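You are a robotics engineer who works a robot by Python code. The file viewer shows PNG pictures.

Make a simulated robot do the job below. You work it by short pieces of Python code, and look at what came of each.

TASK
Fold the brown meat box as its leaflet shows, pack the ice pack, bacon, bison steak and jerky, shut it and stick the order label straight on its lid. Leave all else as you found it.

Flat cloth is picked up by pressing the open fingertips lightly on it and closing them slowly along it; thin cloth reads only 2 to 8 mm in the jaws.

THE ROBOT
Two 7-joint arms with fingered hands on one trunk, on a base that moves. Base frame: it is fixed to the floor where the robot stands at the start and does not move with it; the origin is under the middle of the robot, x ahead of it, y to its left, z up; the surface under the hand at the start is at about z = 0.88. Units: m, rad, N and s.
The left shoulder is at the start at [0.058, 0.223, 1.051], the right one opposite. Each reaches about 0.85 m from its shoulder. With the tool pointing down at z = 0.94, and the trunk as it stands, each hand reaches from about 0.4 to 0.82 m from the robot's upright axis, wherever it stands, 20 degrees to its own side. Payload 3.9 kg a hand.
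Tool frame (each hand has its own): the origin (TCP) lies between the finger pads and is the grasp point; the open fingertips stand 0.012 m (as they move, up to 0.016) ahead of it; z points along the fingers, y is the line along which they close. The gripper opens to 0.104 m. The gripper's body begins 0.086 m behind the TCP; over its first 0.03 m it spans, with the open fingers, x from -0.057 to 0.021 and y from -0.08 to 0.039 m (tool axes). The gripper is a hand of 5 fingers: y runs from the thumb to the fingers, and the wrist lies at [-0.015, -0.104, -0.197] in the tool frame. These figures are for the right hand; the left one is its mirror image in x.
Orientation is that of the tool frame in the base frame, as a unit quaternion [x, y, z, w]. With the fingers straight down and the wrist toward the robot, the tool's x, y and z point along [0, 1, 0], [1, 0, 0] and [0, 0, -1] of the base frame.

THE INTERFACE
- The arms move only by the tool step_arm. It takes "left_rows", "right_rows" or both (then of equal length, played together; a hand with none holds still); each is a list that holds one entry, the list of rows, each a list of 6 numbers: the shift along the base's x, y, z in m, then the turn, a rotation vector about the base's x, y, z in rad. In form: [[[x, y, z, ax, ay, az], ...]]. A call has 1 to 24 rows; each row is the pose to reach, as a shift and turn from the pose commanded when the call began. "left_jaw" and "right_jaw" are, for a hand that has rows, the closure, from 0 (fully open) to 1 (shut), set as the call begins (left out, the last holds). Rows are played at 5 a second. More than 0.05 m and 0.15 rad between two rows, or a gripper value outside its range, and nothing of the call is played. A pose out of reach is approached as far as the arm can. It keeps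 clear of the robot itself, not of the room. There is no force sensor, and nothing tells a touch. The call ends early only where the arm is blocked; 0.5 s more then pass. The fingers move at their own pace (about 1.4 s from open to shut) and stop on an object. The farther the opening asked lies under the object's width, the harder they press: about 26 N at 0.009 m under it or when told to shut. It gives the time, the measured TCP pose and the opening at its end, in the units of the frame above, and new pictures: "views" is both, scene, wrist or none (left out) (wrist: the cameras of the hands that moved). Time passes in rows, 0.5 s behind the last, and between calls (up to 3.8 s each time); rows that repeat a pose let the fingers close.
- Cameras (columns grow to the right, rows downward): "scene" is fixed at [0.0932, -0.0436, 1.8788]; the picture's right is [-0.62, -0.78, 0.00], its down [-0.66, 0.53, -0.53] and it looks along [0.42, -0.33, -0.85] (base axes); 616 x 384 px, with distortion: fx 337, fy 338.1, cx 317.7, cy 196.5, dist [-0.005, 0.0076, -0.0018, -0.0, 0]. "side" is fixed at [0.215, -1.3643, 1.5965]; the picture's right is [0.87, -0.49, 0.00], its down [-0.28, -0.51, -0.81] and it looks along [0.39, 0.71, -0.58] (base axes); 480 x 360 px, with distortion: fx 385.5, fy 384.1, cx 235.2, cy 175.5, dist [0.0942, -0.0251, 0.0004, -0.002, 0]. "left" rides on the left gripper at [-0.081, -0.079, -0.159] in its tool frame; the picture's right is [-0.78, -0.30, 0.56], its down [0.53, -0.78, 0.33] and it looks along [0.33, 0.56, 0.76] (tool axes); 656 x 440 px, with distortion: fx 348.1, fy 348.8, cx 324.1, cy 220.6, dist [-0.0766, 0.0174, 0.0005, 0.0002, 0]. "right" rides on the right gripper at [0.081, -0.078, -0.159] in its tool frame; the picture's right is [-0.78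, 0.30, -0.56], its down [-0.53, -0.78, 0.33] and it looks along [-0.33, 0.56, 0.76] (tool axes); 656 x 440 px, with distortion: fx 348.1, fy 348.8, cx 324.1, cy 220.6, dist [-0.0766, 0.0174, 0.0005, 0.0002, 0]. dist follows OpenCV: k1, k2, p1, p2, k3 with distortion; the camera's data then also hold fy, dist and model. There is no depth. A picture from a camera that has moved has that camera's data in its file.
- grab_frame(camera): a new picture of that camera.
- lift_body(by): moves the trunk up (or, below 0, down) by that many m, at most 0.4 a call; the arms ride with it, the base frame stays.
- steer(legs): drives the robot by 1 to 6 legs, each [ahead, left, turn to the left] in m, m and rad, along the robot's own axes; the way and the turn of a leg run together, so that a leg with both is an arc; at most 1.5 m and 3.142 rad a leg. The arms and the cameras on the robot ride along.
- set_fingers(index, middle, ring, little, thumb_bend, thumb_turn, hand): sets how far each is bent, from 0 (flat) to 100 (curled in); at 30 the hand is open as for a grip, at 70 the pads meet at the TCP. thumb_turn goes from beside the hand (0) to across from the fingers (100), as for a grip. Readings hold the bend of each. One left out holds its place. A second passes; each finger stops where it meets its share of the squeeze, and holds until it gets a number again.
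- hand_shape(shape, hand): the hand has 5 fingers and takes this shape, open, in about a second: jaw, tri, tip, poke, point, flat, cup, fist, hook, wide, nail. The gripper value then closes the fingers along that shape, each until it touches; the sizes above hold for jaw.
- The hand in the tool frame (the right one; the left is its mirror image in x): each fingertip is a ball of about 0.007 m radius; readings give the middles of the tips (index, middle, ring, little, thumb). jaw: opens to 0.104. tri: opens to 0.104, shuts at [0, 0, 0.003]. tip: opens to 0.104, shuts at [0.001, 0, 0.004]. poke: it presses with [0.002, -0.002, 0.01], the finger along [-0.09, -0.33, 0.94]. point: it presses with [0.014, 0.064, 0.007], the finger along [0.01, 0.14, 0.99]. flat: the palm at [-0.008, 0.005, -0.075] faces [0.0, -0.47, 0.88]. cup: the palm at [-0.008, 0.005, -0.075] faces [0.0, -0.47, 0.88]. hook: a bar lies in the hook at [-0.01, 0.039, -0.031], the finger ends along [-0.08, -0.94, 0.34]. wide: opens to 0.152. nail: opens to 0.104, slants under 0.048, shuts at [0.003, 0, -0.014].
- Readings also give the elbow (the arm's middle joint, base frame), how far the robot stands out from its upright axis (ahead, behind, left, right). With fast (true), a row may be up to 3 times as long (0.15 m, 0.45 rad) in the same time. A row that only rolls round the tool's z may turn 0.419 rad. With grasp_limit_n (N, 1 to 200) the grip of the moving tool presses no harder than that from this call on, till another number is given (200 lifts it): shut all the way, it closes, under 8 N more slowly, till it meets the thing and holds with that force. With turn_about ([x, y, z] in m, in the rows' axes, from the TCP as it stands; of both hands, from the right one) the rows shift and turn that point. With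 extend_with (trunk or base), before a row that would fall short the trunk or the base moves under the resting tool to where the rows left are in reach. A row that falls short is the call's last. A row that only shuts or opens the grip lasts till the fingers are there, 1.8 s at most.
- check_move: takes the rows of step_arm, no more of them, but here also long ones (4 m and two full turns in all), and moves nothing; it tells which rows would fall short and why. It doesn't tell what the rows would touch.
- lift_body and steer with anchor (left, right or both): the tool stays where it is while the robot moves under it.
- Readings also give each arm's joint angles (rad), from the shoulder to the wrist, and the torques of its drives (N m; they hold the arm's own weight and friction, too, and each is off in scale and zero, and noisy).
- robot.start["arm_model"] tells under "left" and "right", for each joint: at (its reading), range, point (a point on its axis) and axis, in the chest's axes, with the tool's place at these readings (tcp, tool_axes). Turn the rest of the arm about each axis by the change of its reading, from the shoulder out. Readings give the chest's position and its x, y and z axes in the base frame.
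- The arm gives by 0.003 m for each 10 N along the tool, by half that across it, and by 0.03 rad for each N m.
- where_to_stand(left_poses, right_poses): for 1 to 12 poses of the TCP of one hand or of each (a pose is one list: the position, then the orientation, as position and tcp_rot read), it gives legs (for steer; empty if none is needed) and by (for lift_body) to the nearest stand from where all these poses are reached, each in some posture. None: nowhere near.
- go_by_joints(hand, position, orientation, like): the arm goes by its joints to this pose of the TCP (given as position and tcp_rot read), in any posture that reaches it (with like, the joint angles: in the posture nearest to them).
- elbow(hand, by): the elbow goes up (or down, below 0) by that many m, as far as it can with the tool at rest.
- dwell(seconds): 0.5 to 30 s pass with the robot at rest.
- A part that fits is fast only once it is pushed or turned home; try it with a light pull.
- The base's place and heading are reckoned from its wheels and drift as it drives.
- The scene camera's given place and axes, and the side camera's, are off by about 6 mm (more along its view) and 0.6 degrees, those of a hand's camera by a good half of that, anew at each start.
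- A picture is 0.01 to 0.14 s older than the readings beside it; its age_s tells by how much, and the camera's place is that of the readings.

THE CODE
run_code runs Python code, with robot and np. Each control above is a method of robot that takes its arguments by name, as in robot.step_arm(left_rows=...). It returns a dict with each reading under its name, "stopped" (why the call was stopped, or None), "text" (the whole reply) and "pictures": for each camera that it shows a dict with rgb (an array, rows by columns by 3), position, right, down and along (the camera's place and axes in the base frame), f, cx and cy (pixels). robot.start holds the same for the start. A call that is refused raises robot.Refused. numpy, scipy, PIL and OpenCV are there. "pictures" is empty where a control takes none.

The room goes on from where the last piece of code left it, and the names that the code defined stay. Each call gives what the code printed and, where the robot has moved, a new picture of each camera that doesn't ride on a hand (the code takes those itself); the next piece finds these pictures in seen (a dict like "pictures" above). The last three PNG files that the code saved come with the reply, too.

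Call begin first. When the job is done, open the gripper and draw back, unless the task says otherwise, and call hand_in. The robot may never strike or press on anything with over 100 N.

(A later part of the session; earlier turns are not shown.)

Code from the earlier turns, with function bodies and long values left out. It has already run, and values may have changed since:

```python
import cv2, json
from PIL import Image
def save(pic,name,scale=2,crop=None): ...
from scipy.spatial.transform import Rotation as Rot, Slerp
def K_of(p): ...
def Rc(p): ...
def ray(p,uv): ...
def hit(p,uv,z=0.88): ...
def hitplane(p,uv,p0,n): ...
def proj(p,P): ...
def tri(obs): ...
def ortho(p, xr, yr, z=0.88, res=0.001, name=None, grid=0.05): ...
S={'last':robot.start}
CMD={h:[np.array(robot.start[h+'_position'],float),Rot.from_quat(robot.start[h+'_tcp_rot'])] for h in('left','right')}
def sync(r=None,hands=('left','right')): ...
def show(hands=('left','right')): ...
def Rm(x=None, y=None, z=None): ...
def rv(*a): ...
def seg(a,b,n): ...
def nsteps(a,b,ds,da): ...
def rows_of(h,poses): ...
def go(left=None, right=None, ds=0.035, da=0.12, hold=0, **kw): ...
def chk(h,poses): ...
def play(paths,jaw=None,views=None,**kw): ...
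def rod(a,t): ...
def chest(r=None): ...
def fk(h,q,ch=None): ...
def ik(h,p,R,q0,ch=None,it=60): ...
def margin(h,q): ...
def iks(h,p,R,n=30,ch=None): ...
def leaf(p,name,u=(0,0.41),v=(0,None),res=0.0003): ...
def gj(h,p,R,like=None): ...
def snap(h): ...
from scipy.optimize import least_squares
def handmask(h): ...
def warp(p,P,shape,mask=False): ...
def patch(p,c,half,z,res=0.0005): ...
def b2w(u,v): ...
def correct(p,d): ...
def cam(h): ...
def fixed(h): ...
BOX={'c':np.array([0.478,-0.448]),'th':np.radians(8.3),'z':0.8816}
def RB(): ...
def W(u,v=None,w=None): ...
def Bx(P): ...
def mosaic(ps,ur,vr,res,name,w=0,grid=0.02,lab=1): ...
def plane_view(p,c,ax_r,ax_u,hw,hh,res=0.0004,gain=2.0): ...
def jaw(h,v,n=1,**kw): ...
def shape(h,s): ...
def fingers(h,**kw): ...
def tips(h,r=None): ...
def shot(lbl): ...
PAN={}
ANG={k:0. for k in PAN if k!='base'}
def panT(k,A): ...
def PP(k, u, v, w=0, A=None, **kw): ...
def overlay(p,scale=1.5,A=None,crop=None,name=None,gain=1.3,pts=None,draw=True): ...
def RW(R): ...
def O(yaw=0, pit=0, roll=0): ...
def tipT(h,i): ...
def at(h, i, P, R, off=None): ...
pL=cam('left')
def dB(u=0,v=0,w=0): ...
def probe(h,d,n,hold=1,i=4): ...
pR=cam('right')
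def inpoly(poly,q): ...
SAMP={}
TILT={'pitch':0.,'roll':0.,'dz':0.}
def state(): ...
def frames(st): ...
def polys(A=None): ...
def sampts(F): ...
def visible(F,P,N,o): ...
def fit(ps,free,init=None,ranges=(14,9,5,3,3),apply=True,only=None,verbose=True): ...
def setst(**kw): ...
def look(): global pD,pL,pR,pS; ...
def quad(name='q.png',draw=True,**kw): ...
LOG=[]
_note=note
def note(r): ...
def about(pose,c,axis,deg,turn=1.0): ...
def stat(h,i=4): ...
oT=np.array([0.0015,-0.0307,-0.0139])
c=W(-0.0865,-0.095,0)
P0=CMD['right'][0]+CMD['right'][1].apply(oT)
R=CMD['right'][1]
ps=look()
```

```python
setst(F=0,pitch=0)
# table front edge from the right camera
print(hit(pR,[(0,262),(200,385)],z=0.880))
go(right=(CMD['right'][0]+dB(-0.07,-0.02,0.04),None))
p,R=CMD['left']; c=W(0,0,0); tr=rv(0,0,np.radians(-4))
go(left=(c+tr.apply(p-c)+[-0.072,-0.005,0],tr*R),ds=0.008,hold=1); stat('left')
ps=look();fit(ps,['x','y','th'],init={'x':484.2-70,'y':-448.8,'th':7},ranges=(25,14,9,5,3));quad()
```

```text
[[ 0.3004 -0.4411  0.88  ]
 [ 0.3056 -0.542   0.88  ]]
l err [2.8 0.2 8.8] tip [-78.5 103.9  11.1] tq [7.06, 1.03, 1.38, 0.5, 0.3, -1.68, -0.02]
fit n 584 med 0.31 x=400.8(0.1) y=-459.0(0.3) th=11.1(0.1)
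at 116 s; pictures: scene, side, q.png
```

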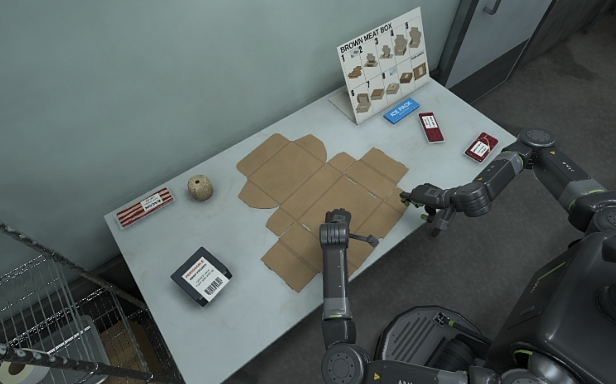

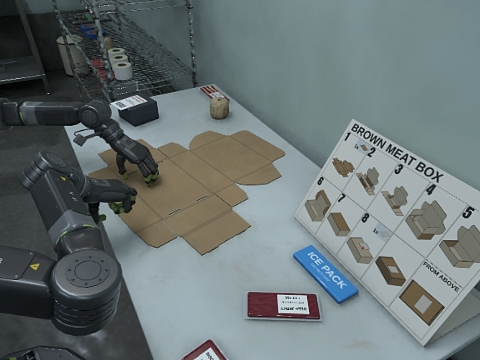

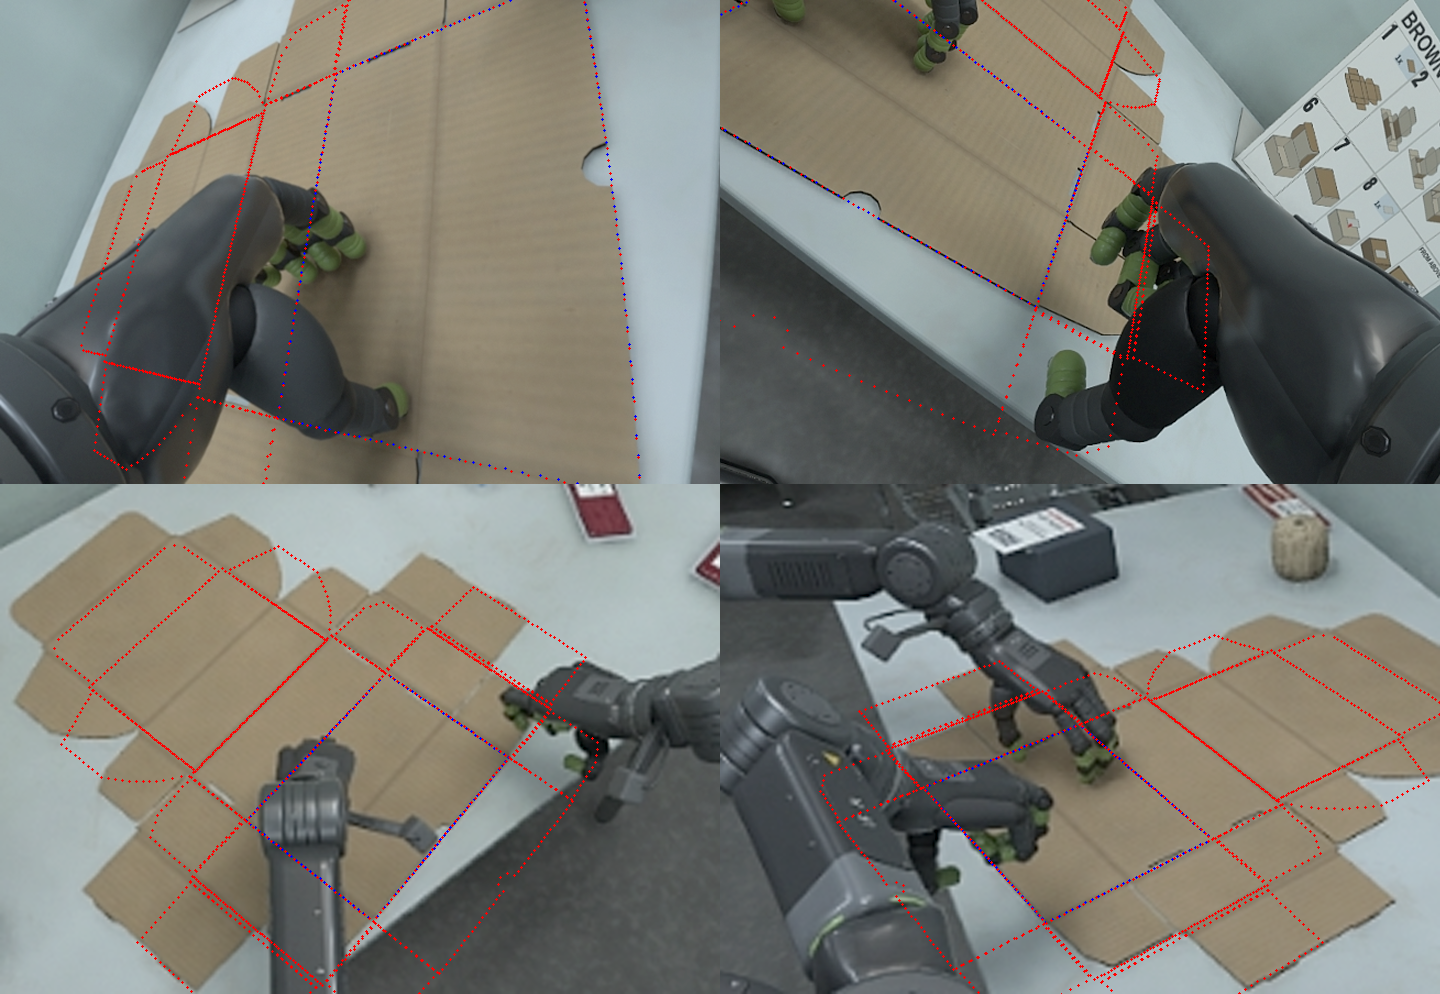

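```python
setst(x=484.2,y=-443.8,th=10.8)
go(left=(CMD['left'][0]+[0,0,0.05],None))
shape('left','flat'); r=fingers('left',index=12,middle=16,ring=14,little=5); print(r['left_fingertips'],r['left_bend'])
R=O(-30,8)
go(left=at('left',1,W(0.04,0.0,0.04),R)); go(left=at('left',1,W(0.04,0.0,0.012),R),hold=1)
print(Bx(tips('left'))*1000)
probe('left',[0,0,-0.004],4,i=1)
print(Bx(tips('left'))*1000)
```

```text
[[-0.0093, 0.0829, -0.0108], [0.011, 0.0829, -0.0021], [0.0302, 0.082, -0.0099], [0.0532, 0.0729, -0.0316], [-0.0399, 0.0562, -0.0447]] [13.0, 16.0, 14.0, 5.0, 33.0, 6.0]
[[ 28.7427 -15.7229  23.6443]
 [ 38.7592   1.2889  14.1449]
 [ 47.925   18.807   22.3817]
 [ 49.8963  45.6888  43.5907]
 [-13.496  -26.3524  53.6671]]
cmd [-35.1  31.3  -4.9] err [-0.6  1.2  0.4] tip [39.4  1.3  8.5] tq [12.73, 0.0, 5.29, 1.62, -0.41, 1.03, -0.09]
cmd [-35.1  31.3  -8.9] err [-0.2  0.4  1.6] tip [41.2  0.6  7.1] tq [12.25, 0.48, 4.84, 0.99, -0.32, 0.55, -0.08]
cmd [-35.1  31.3 -12.9] err [-0.   1.   4.4] tip [41.3  1.2  6. ] tq [9.37, 1.16, 3.95, 0.82, -0.15, 0.03, 0.03]
cmd [-35.1  31.3 -16.9] err [-0.1  1.2  8. ] tip [40.7  0.9  6.3] tq [8.53, 1.38, 2.96, 0.43, -0.01, -0.52, -0.05]
[[ 29.2213 -15.7375  15.5076]
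 [ 40.6548   0.8625   6.3307]
 [ 48.4327  18.7834  14.4594]
 [ 49.8586  45.837   35.4929]
 [-13.7785 -26.1279  44.5165]]
at 125 s; pictures: scene, side
```

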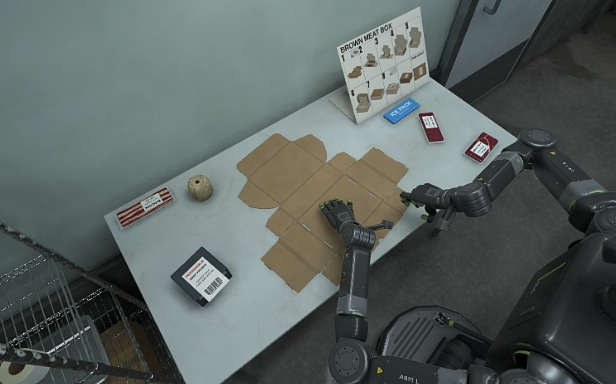

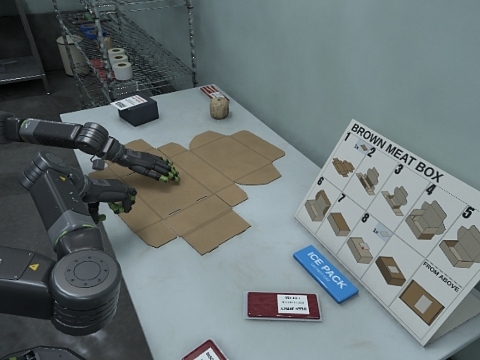

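```python
r=fingers('left',index=21,ring=23); print(r['left_fingertips'],r['left_bend']); print(Bx(tips('left'))*1000)
go(left=(CMD['left'][0]+[-0.03,-0.003,0],None),ds=0.006,hold=1); stat('left',1)
ps=look();fit(ps[2:],['x','y','th'],init={'x':484.2-15},ranges=(25,14,9,5,3));fit(ps,['x','y','th'],ranges=(5,3));quad()
```

```text
[[-0.0069, 0.0689, -0.0015], [0.0116, 0.0813, 0.0005], [0.0281, 0.066, -0.0018], [0.0543, 0.0733, -0.0327], [-0.0399, 0.0562, -0.0447]] [23.0, 17.0, 25.0, 5.0, 33.0, 13.0]
[[ 21.6935  -9.3074   6.0204]
 [ 41.8173   0.4385   6.2727]
 [ 36.6682  22.4613   5.9405]
 [ 51.2824  44.143   37.7347]
 [-12.2063 -28.0162  46.2362]]
l err [ 0.7 -0.4  6.4] tip [13.4  2.1  7.4] tq [7.96, 1.07, 2.25, 0.03, 0.47, -0.81, -0.09]
fit n 931 med 0.01 x=463.6(0.3) y=-446.4(0.4) th=11.4(0.1)
fit n 1259 med 0.03 x=463.1(0.1) y=-446.0(0.2) th=11.5(0.0)
at 129 s; pictures: scene, side, q.png
```

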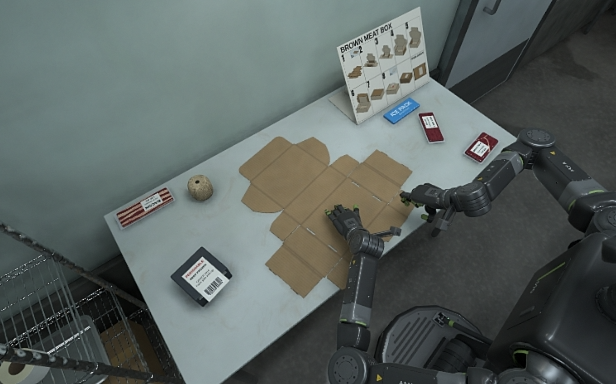

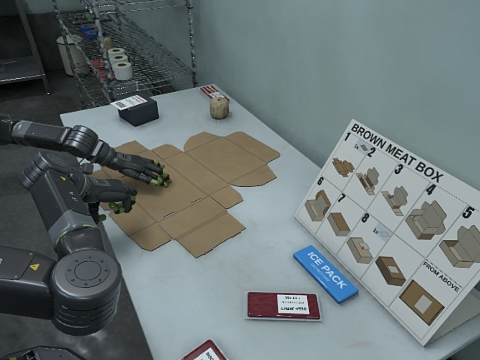

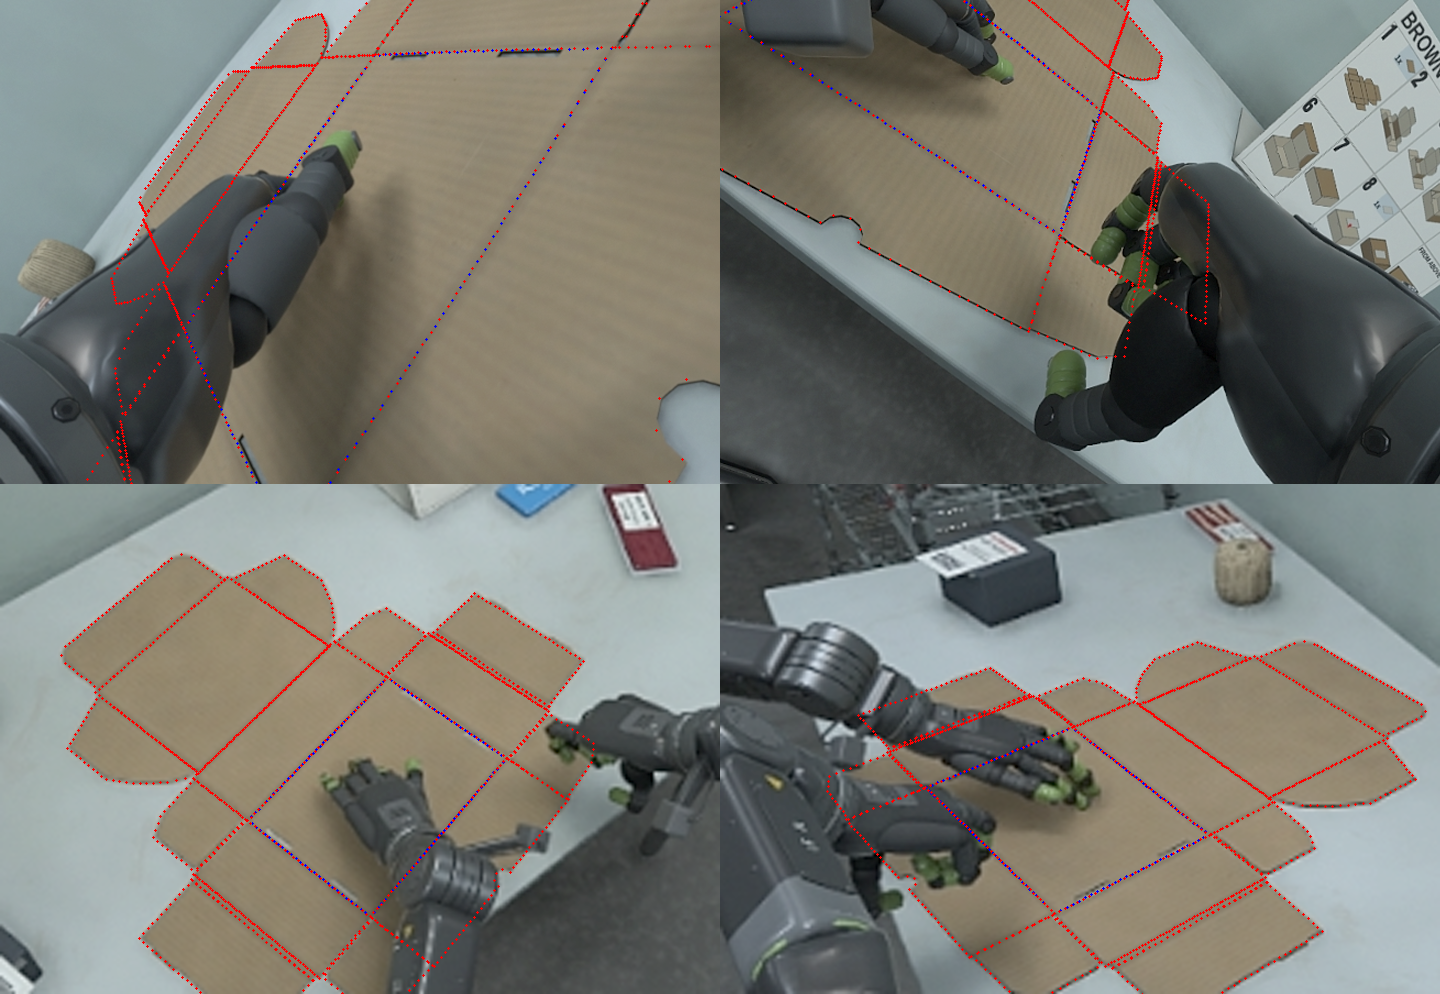

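```python
go(right=(CMD['right'][0]+dB(-0.02,-0.05,0.02),None))
p,R=CMD['left']; c=tips('left')[:3].mean(0); tr=rv(0,0,np.radians(-8))
go(left=(c+tr.apply(p-c)+[-0.055,-0.005,-0.002],tr*R),ds=0.006,hold=1); stat('left',1)
ps=look();fit(ps[2:],['x','y','th'],init={'x':463-48,'y':-450,'th':8},ranges=(25,20,14,9,5,3));fit(ps,['x','y','th'],ranges=(5,3));quad()
```

```text
l err [ 2.7 -0.6  8.9] tip [-20.9   7.3   7.6] tq [5.44, 2.17, 0.95, 0.44, 0.64, -1.48, -0.24]
fit n 916 med 0.01 x=434.7(0.3) y=-449.9(0.4) th=11.5(0.1)
fit n 1267 med 0.03 x=435.1(0.1) y=-449.3(0.2) th=11.5(0.0)
at 132 s; pictures: scene, side, q.png
```

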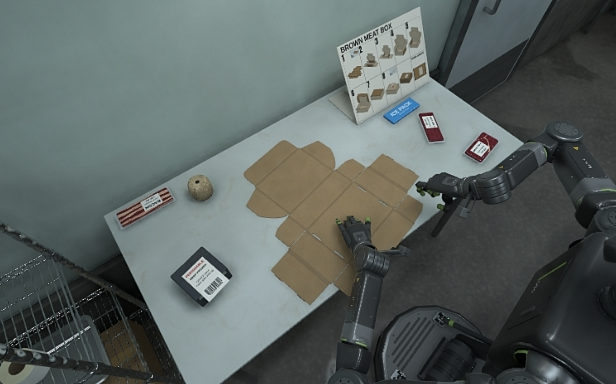

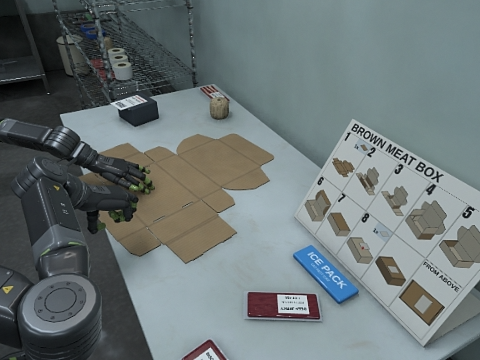

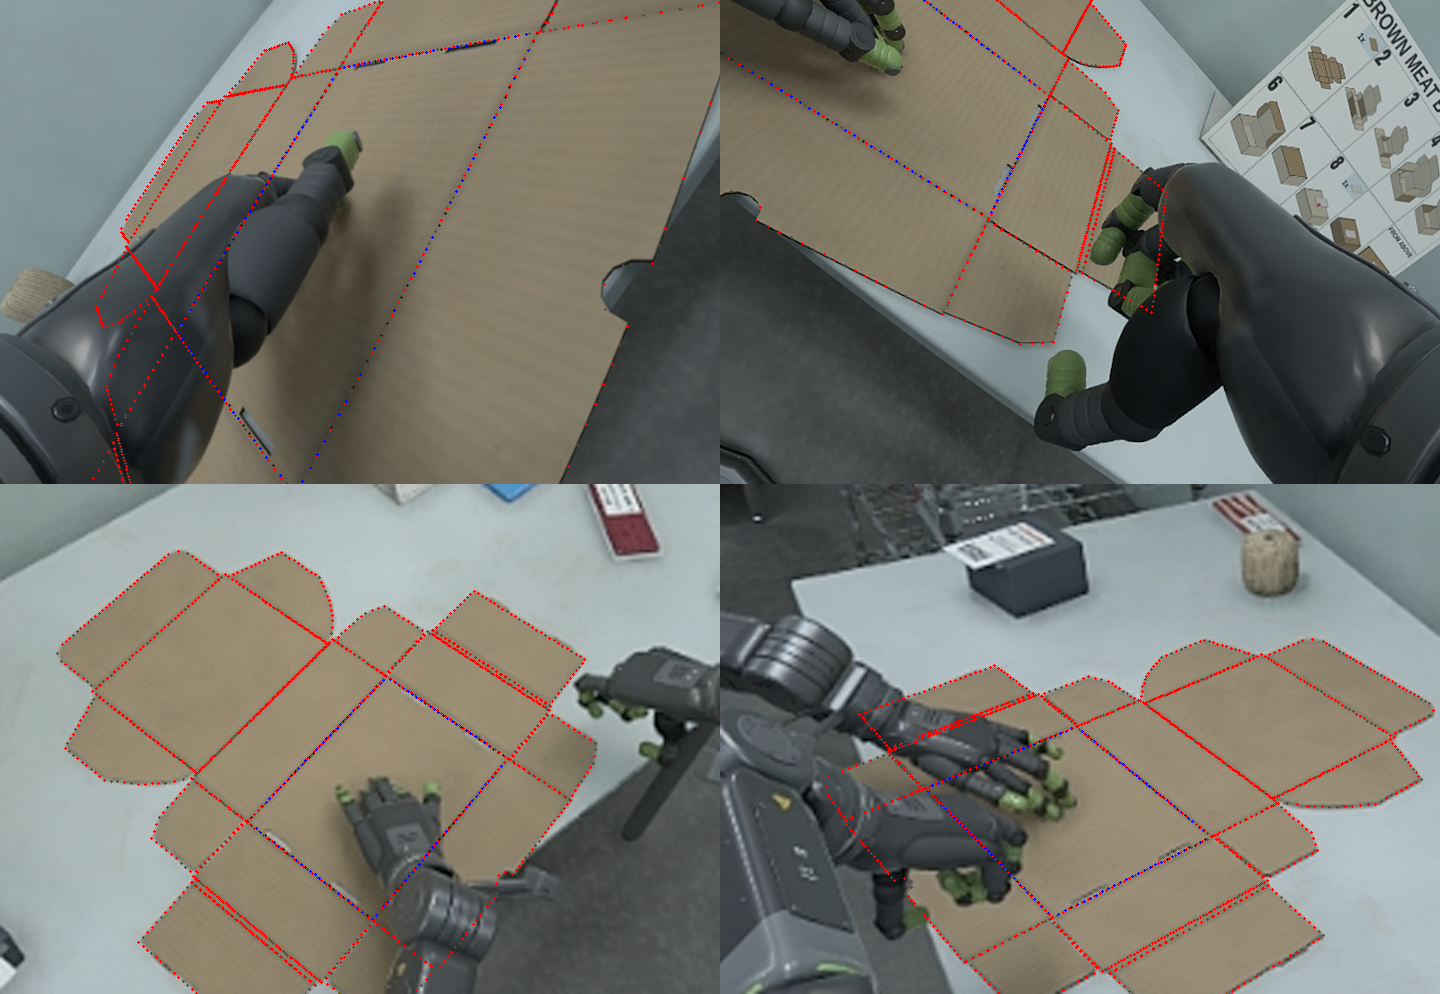

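```python
def pads(h):
    shape(h,'flat'); return fingers(h,index=21,middle=19,ring=23,little=10)
go(left=(CMD['left'][0]+[0,0,0.06],None))
go(left=(W(-0.17,0.15,0.08),O(0,10)),right=(W(-0.02,-0.16,0.08),O(60,5)))
r=pads('right'); print(r['right_fingertips'])
shape('left','nail'); jaw('left',0.55); print(S['last']['left_fingertips'])
R=O(70,8)
go(right=at('right',1,W(0.01,-0.03,0.03),R)); go(right=at('right',1,W(0.01,-0.03,-0.002),R),ds=0.01,hold=1); stat('right',1); print(Bx(tips('right'))*1000); show()
```

```text
[[0.0067, 0.068, -0.0012], [-0.011, 0.0783, 0.0001], [-0.0292, 0.0708, -0.0031], [-0.0533, 0.0706, -0.0303], [0.041, 0.0576, -0.0481]]
[[-0.0018, 0.0307, -0.0143], [0.0098, -0.0046, -0.0475], [0.0249, -0.0068, -0.0546], [0.0377, -0.0079, -0.0622], [-0.0006, -0.0315, -0.014]]
r err [-0.8  1.8  6. ] tip [  9.7 -28.4   7.4] tq [10.72, 2.59, 3.62, 1.66, -0.29, -0.06, 0.01]
[[-10.7501 -27.5948   8.3805]
 [  9.6804 -28.4434   7.4131]
 [ 21.5693 -43.7894   8.3533]
 [ 44.4185 -54.5564  34.7727]
 [-49.6446 -37.2906  50.0161]]
left pos [ 0.2383 -0.336   0.963 ] err [-0.0004  0.0001  0.0014] rerr [-0.0032  0.0006 -0.0013] open 0.0471 q [ 0.944  0.817 -1.133  2.47   0.41  -1.749  1.342] elb [0.0178, -0.0679, 1.059]
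right pos [ 0.4274 -0.5501  0.8748] err [-0.0011  0.0016  0.006 ] rerr [ 0.0246 -0.0056  0.0022] open 0.0427 q [ 1.141  0.632 -1.281  1.351  1.768 -0.866 -0.813] elb [0.2059, -0.8983, 1.0822]
t 143.8 base [-0.1185, -0.5461, 0.16] chest [-0.1423, -0.5477, 1.1973]
at 144 s; pictures: scene, side
```

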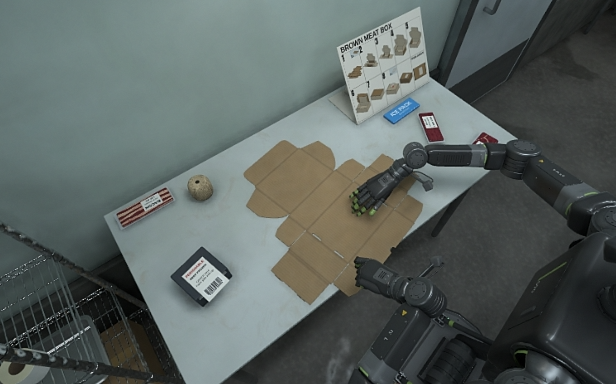

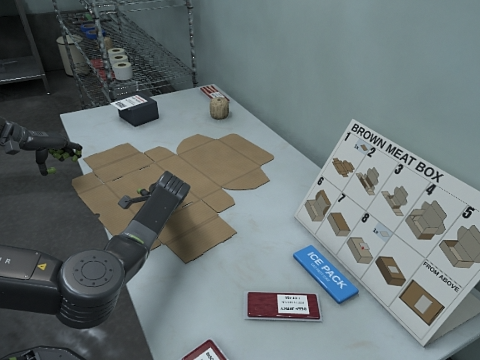

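```python
go(right=(CMD['right'][0]+[0,0,0.02],None))
go(right=at('right',1,W(0.03,-0.03,0.02),R)); go(right=at('right',1,W(0.03,-0.03,-0.004),R),ds=0.01,hold=1); stat('right',1)
oTL=np.array([-0.001,-0.031,-0.014])
Rl=O(0,20)
print(chk('left',[at('left',4,W(-0.195,0.09,0.03),Rl,oTL),at('left',4,W(-0.195,0.09,-0.014),Rl,oTL),at('left',4,W(-0.158,0.09,-0.014),Rl,oTL)]))
Rl=O(-15,20)
print(chk('left',[at('left',4,W(-0.195,0.09,0.03),Rl,oTL),at('left',4,W(-0.195,0.09,-0.014),Rl,oTL),at('left',4,W(-0.158,0.09,-0.014),Rl,oTL)]))
```

```text
r err [2.  1.5 4.5] tip [ 31.8 -28.4   4.5] tq [10.28, 2.4, 2.55, 1.29, -0.56, -0.48, 0.0]
every row is in reach
left fingertips at the last pose, as now bent (base frame): [[0.319, -0.38, 0.889], [0.274, -0.379, 0.908], [0.265, -0.365, 0.914], [0.26, -0.354, 0.921], [0.262, -0.392, 0.868]]
every row is in reach
left fingertips at the last pose, as now bent (base frame): [[0.32, -0.396, 0.889], [0.277, -0.383, 0.908], [0.272, -0.366, 0.914], [0.27, -0.354, 0.921], [0.262, -0.392, 0.868]]
at 147 s; pictures: scene, side
```

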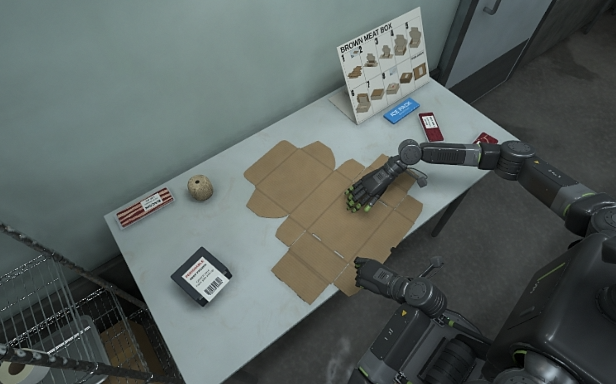

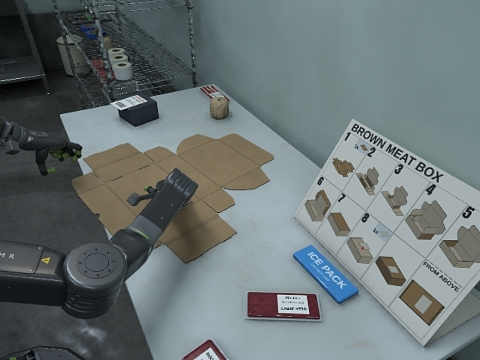

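```python
def WP(k,u,v,w=0,**kw):
    R,t=frames(dict(state(),**kw))[k]; return R@np.array([u,v,w])/1000+t
Rl=O(0,23)
go(left=[at('left',4,W(-0.195,0.09,0.03),Rl,oTL),at('left',4,W(-0.195,0.09,-0.012),Rl,oTL)],ds=0.02)
go(left=at('left',4,W(-0.158,0.09,-0.012),Rl,oTL),ds=0.01,hold=1); stat('left')
for a in(10,20,30,40,50):
    go(left=at('left',4,WP('F',-159,90,-9,F=a),O(0,23-a*0.15),oTL),ds=0.008,hold=1); stat('left')
ps=look();fit(ps,['x','y','th','F','pitch'],init={'F':50});quad()
```

```text
l err [0.3 0.5 1.4] tip [-158.2   91.   -10.8] tq [8.21, 1.38, 4.31, 1.78, -0.91, 0.29, -0.06]
l err [ 0.9  0.8 -1.1] tip [-159.2   90.5    2.1] tq [9.29, 0.85, 4.55, 2.6, -1.21, 0.57, -0.01]
l err [-0.5  0.3  0.9] tip [-158.1   89.9   17.9] tq [9.37, 0.35, 4.75, 2.15, -1.37, 0.61, 0.0]
l err [ 0.5  0.5 -1. ] tip [-153.2   90.1   28.1] tq [10.02, 0.33, 5.39, 2.35, -1.36, 0.63, 0.01]
l err [-0.7  1.7 -1.5] tip [-150.    91.5   37.6] tq [10.64, 0.43, 5.84, 1.82, -1.66, 0.84, 0.03]
l err [-1.5  1.4 -1.7] tip [-141.6   91.    49. ] tq [10.7, 0.32, 5.84, 1.52, -1.58, 0.95, 0.06]
fit n 1141 med 0.19 x=439.7(0.2) y=-448.0(0.3) th=11.2(0.1) F=40.8(0.2) pitch=0.3(0.0)
at 157 s; pictures: scene, side, q.png
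```

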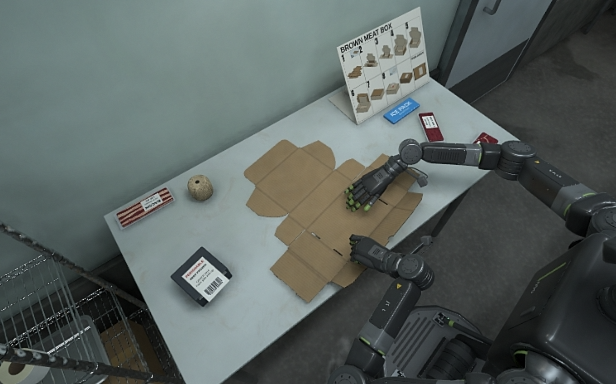

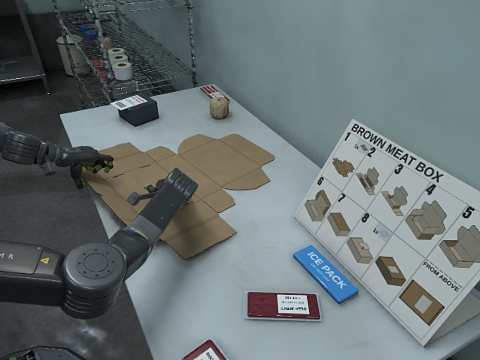

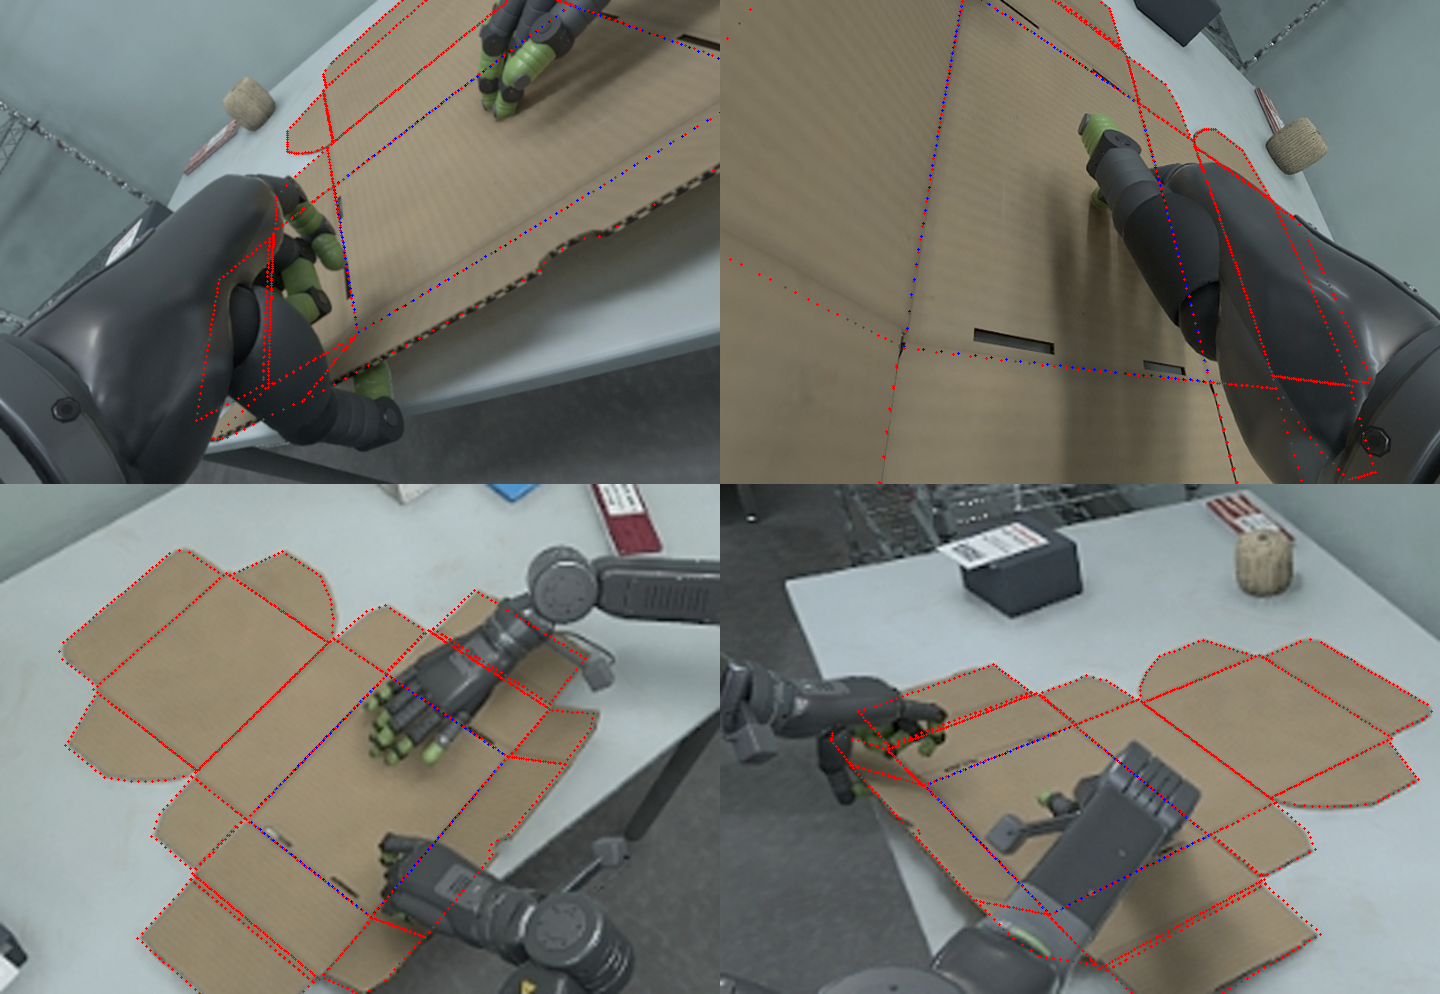

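```python
st=fit(ps,['x','y','th','F','pitch','roll','dz','B','SL','SR','lid','cFL','cFR'],apply=False,ranges=(9,5,3,3))
quad(A=st); stat('right',1); print(Bx(tips('right'))*1000)
```

```text
fit n 1174 med 0.02 x=437.7(0.2) y=-449.4(0.2) th=11.2(0.1) F=34.8(0.3) pitch=3.4(0.1) roll=0.0(0.1) dz=5.3(0.2) B=3.3(0.3) SL=0.3(0.2) SR=0.2(0.4) lid=-0.0(0.3) cFL=1.8(0.4) cFR=0.7(0.8)
r err [1.5 2.2 9.6] tip [ 28.4 -29.3   9.6] tq [7.49, 3.41, -0.24, 0.6, -1.23, -1.57, -0.09]
[[  7.1583 -29.1584  10.2659]
 [ 28.3746 -29.3196   9.5644]
 [ 39.7771 -43.3344  10.9887]
 [ 62.1709 -55.5988  38.2876]
 [-31.8199 -38.5119  53.3641]]
at 157 s; pictures: q.png
```

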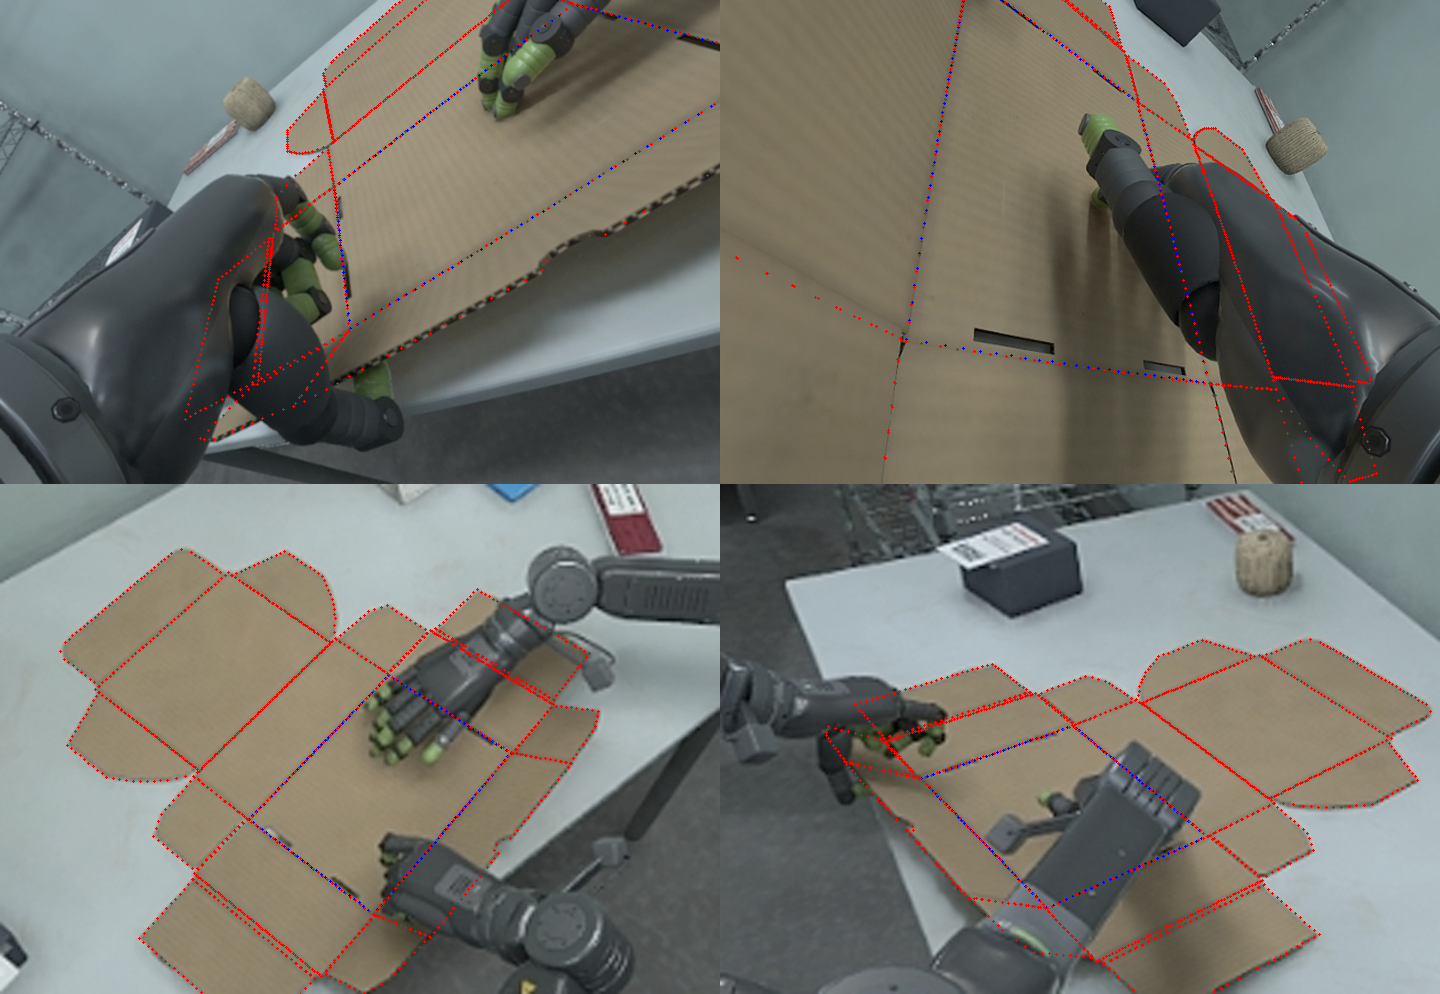

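```python
setst(x=437.7,y=-449.4,th=11.2,pitch=0)
go(right=(CMD['right'][0]+[0,0,-0.010],None),ds=0.005,hold=1); stat('right',1)
for a in(60,70,80,90,100,110):
    go(left=at('left',4,WP('F',-157,90,-9,F=a),O(0,23-a*0.15),oTL),ds=0.008,hold=1); stat('left')
stat('right',1)
ps=look();fit(ps,['x','y','th','F','pitch','dz','B'],init={'F':105});quad()
```

```text
r err [ 2.4  1.5 13.7] tip [ 31.2 -28.5   6.5] tq [5.15, 2.91, -1.85, -0.94, -1.86, -1.44, -0.05]
l err [-2.7  0.7 -0.2] tip [-132.3   90.7   55.7] tq [11.01, 0.67, 5.74, 1.07, -1.51, 0.81, -0.01]
l err [-2.2  0.1  1.6] tip [-121.6   90.    65.8] tq [11.05, 1.23, 5.81, 1.09, -1.44, 0.99, 0.03]
l err [-0.7  0.2  1.7] tip [-108.6   90.2   70.6] tq [11.43, 0.46, 5.66, 0.88, -1.37, 0.87, -0.01]
l err [-1.  -0.3  1.5] tip [-96.7  89.5  73.1] tq [11.72, 0.6, 5.44, 0.85, -1.33, 1.04, 0.04]
l err [-0.4  0.4  1.8] tip [-84.4  90.9  73.5] tq [11.28, 0.51, 5.47, 0.86, -1.18, 0.76, -0.02]
l err [-1.6 -0.5  1.9] tip [-73.5  89.7  71.8] tq [11.51, 1.29, 5.22, 0.61, -1.28, 0.97, -0.01]
r err [ 4.2  3.2 13.1] tip [ 31.8 -26.    5. ] tq [4.78, 3.22, -2.9, 0.72, -1.59, -2.24, -0.17]
fit n 1142 med 0.03 x=437.5(0.1) y=-447.6(0.3) th=10.0(0.0) F=108.9(0.3) pitch=-1.0(0.1) dz=-1.1(0.2) B=-0.9(0.2)
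at 165 s; pictures: scene, side, q.png
```

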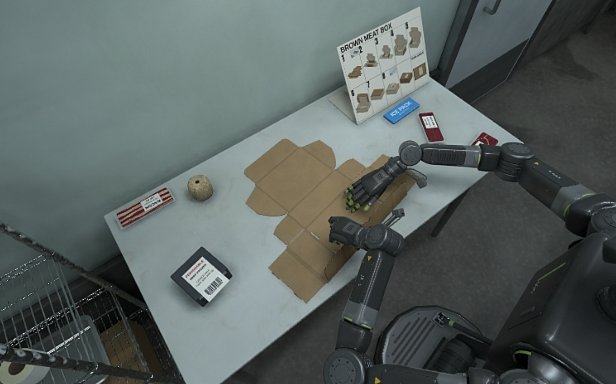

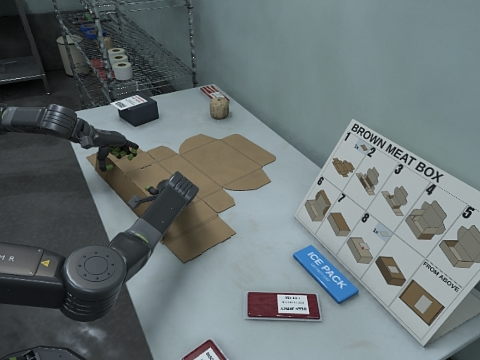

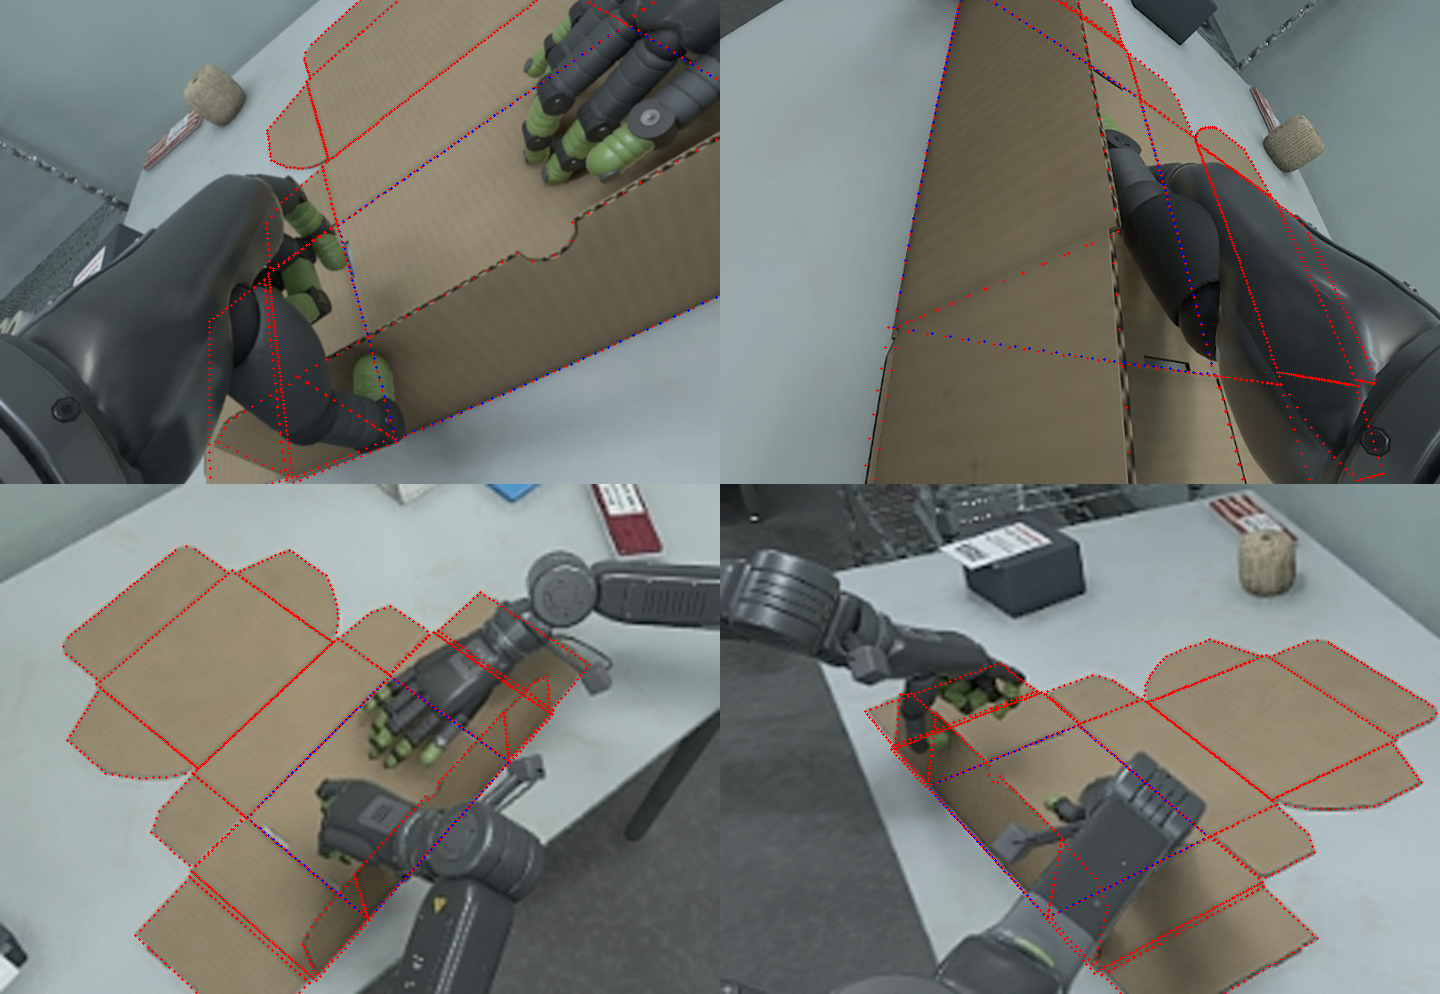

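```python
setst(pitch=0,dz=0,B=0)
for a in(100,90,80,70,60,50):
    go(left=at('left',4,WP('F',-157,90,-9,F=a),O(0,10),oTL),ds=0.012,hold=1); stat('left')
ps=look();fit(ps,['x','y','th','F'],init={'F':75},ranges=(30,20,14,9,5,3));quad()
```

```text
l err [-0.8 -0.6  3.3] tip [-84.   90.4  75.6] tq [10.73, 1.94, 5.32, 0.62, -1.0, 0.51, -0.05]
l err [-1.5 -0.3  1.8] tip [-96.6  90.3  72.3] tq [10.86, 1.17, 5.41, 0.99, -0.89, 0.61, -0.08]
l err [-1.   0.6  1.1] tip [-108.2   91.3   69. ] tq [10.49, 1.23, 5.13, 0.96, -0.89, 0.44, -0.08]
l err [-0.4  0.9  0.2] tip [-120.6   89.7   63.4] tq [10.25, 1.29, 4.87, 1.35, -0.78, 0.33, -0.11]
l err [1.4 1.9 0. ] tip [-129.3   90.6   56.6] tq [10.13, 1.35, 4.89, 1.3, -0.76, 0.4, -0.09]
l err [1.7 0.4 0.8] tip [-138.1   89.1   49. ] tq [9.55, 0.95, 4.81, 1.63, -0.84, 0.41, -0.1]
fit n 1153 med 0.16 x=438.5(0.1) y=-446.4(0.3) th=10.1(0.0) F=76.8(0.1)
at 172 s; pictures: scene, side, q.png
```

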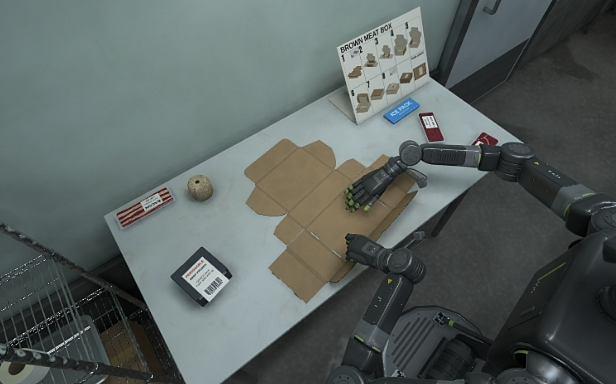

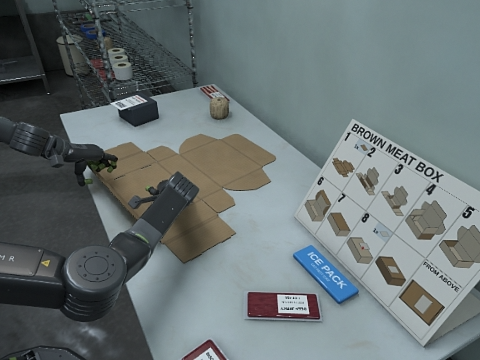

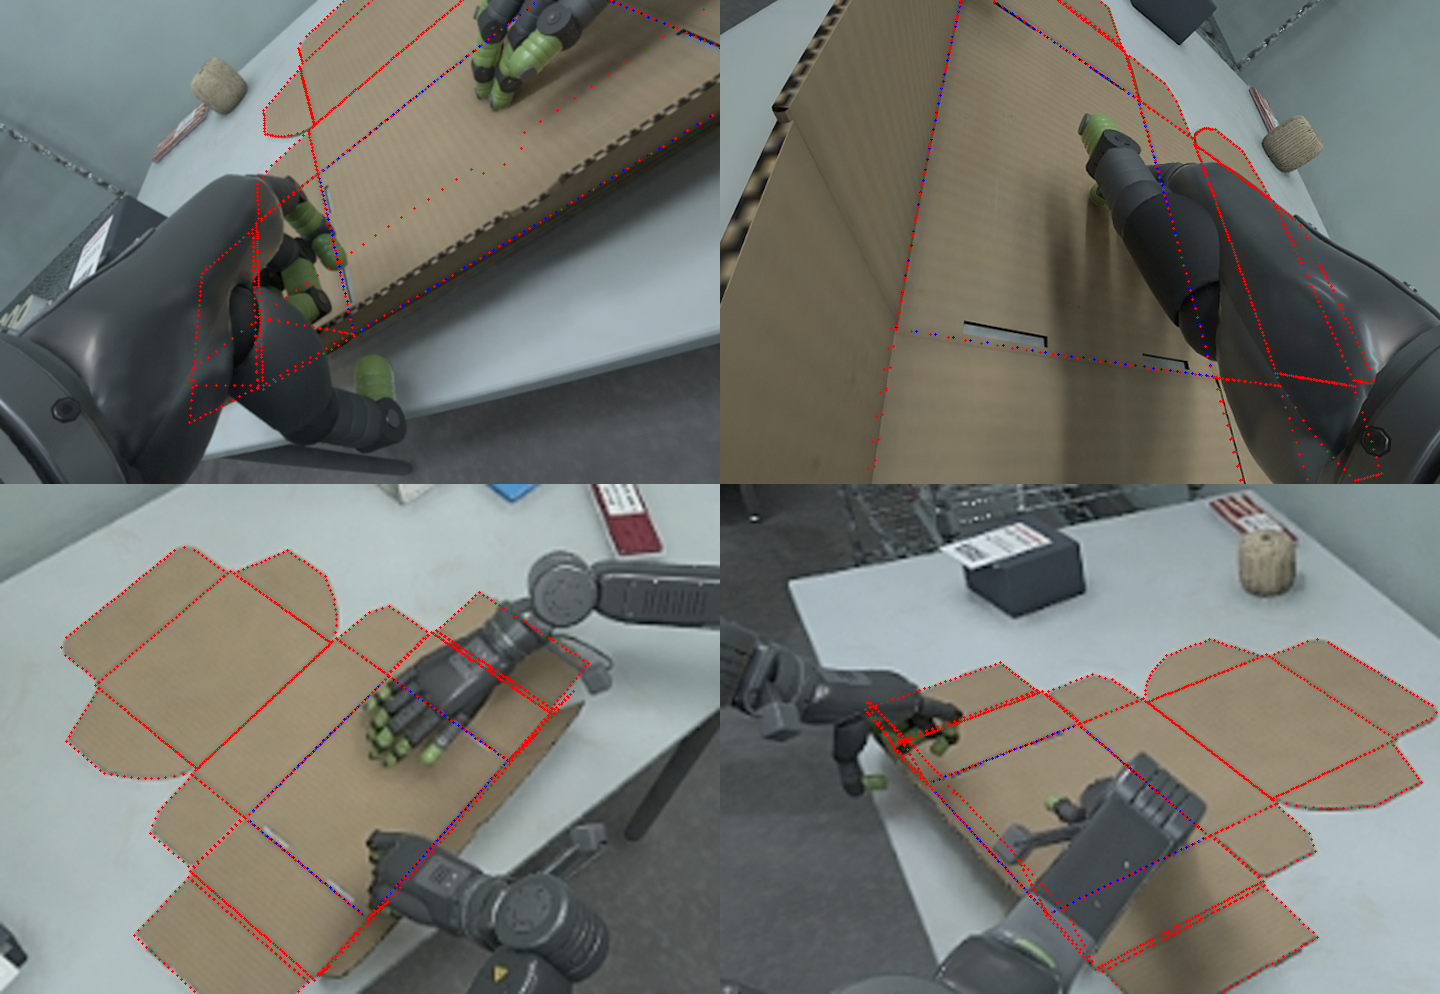

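```python
def prep(p):
    if 'pre' in p: return p['pre']
    f=p['rgb'].astype(np.float32);br=(f[...,0]-f[...,2])/(f[...,0]+f[...,2]+10);lum=np.log(f.mean(2)+8)
    isb=((br>0.08)&(f[...,0]>f[...,1]*1.03)).astype(np.float32)
    rob=(((f.mean(2)<62)&(br<0.07))|((f[...,1]>f[...,0]*1.05)&(f[...,1]>f[...,2]*1.3))).astype(np.uint8)
    rob=cv2.dilate(cv2.morphologyEx(rob,cv2.MORPH_OPEN,np.ones((5,5))),np.ones((5,5)))
    p['pre']=(cv2.GaussianBlur(br,(0,0),0.8),cv2.GaussianBlur(lum,(0,0),0.8),cv2.dilate(isb,np.ones((5,5))),rob.astype(np.float32));return p['pre']
def desc(k):
    out=[k]
    for c,v in PAN.items():
        if v[0]==k: out+=desc(c)
    return out
def score(ps,st,only):
    F=frames(st);P,T,H,N=sampts(F);tot=0
    for p in ps:
        br,lum,isb,rob=prep(p);hh,ww=br.shape
        s=np.isin(N,only)&(H==0);uv=proj(p,P[s]);tv=proj(p,P[s]+T[s]*0.002)-uv
        ok=np.isfinite(uv).all(1)&np.isfinite(tv).all(1)&visible(F,P[s],N[s],np.array(p['position']))&(np.nan_to_num(uv)>4).all(1)&(np.nan_to_num(uv)<[ww-5,hh-5]).all(1)
        if not ok.any():continue
        uv=uv[ok];tv=tv[ok]/(np.linalg.norm(tv[ok],axis=1,keepdims=True)+1e-9);nv=np.c_[-tv[:,1],tv[:,0]];ss=np.arange(-3.5,3.51,0.5)
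        q=(uv[:,None]+nv[:,None]*ss[None,:,None]).astype(np.float32)
        b,l,m,rb=[cv2.remap(I,q[...,0],q[...,1],cv2.INTER_LINEAR) for I in(br,lum,isb,rob)]
        g=np.abs(b[:,6:-2]-b[:,2:-6])*4+np.abs(l[:,6:-2]-l[:,2:-6])*0.5+np.maximum(0,np.minimum(l[:,8:],l[:,:-8])-l[:,4:-4])*2
        g=np.minimum((g*(m[:,4:-4]>0.5)*(rb[:,4:-4]<0.1)).max(1),0.3)
        tot+=((g-0.08)*(rb[:,7]<0.1)).sum()*(1 if p['hand'] in('left','right') else 0.5)
    return tot
def scan(ps,k,lo,hi,step=1.5,only=None,apply=True):
    a=np.arange(lo,hi+1e-6,step);sc=np.array([score(ps,dict(state(),**{k:v}),only or desc(k)) for v in a])
    pk=[i for i in range(len(a)) if sc[i]>=sc[max(0,i-3):i+4].max()];pk=sorted(pk,key=lambda i:-sc[i])[:3]
    print('scan',k,[(round(float(a[i]),1),round(float(sc[i]),1)) for i in pk])
    if apply:setst(**{k:a[pk[0]]})
scan(ps,'F',30,110)
go(left=(CMD['left'][0]+dB(0.02,0,0.07),None),hold=1)
ps=look();scan(ps,'F',30,110);fit(ps,['x','y','th','F'],ranges=(5,3));quad()
```

```text
scan F [(61.5, 12.5), (76.5, 4.0), (84.0, 3.5)]
scan F [(63.0, 14.0), (76.5, 4.9), (94.5, 1.1)]
fit n 1264 med 0.10 x=439.2(0.1) y=-447.5(0.3) th=10.1(0.0) F=62.4(0.1)
at 173 s; pictures: scene, side, q.png
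```

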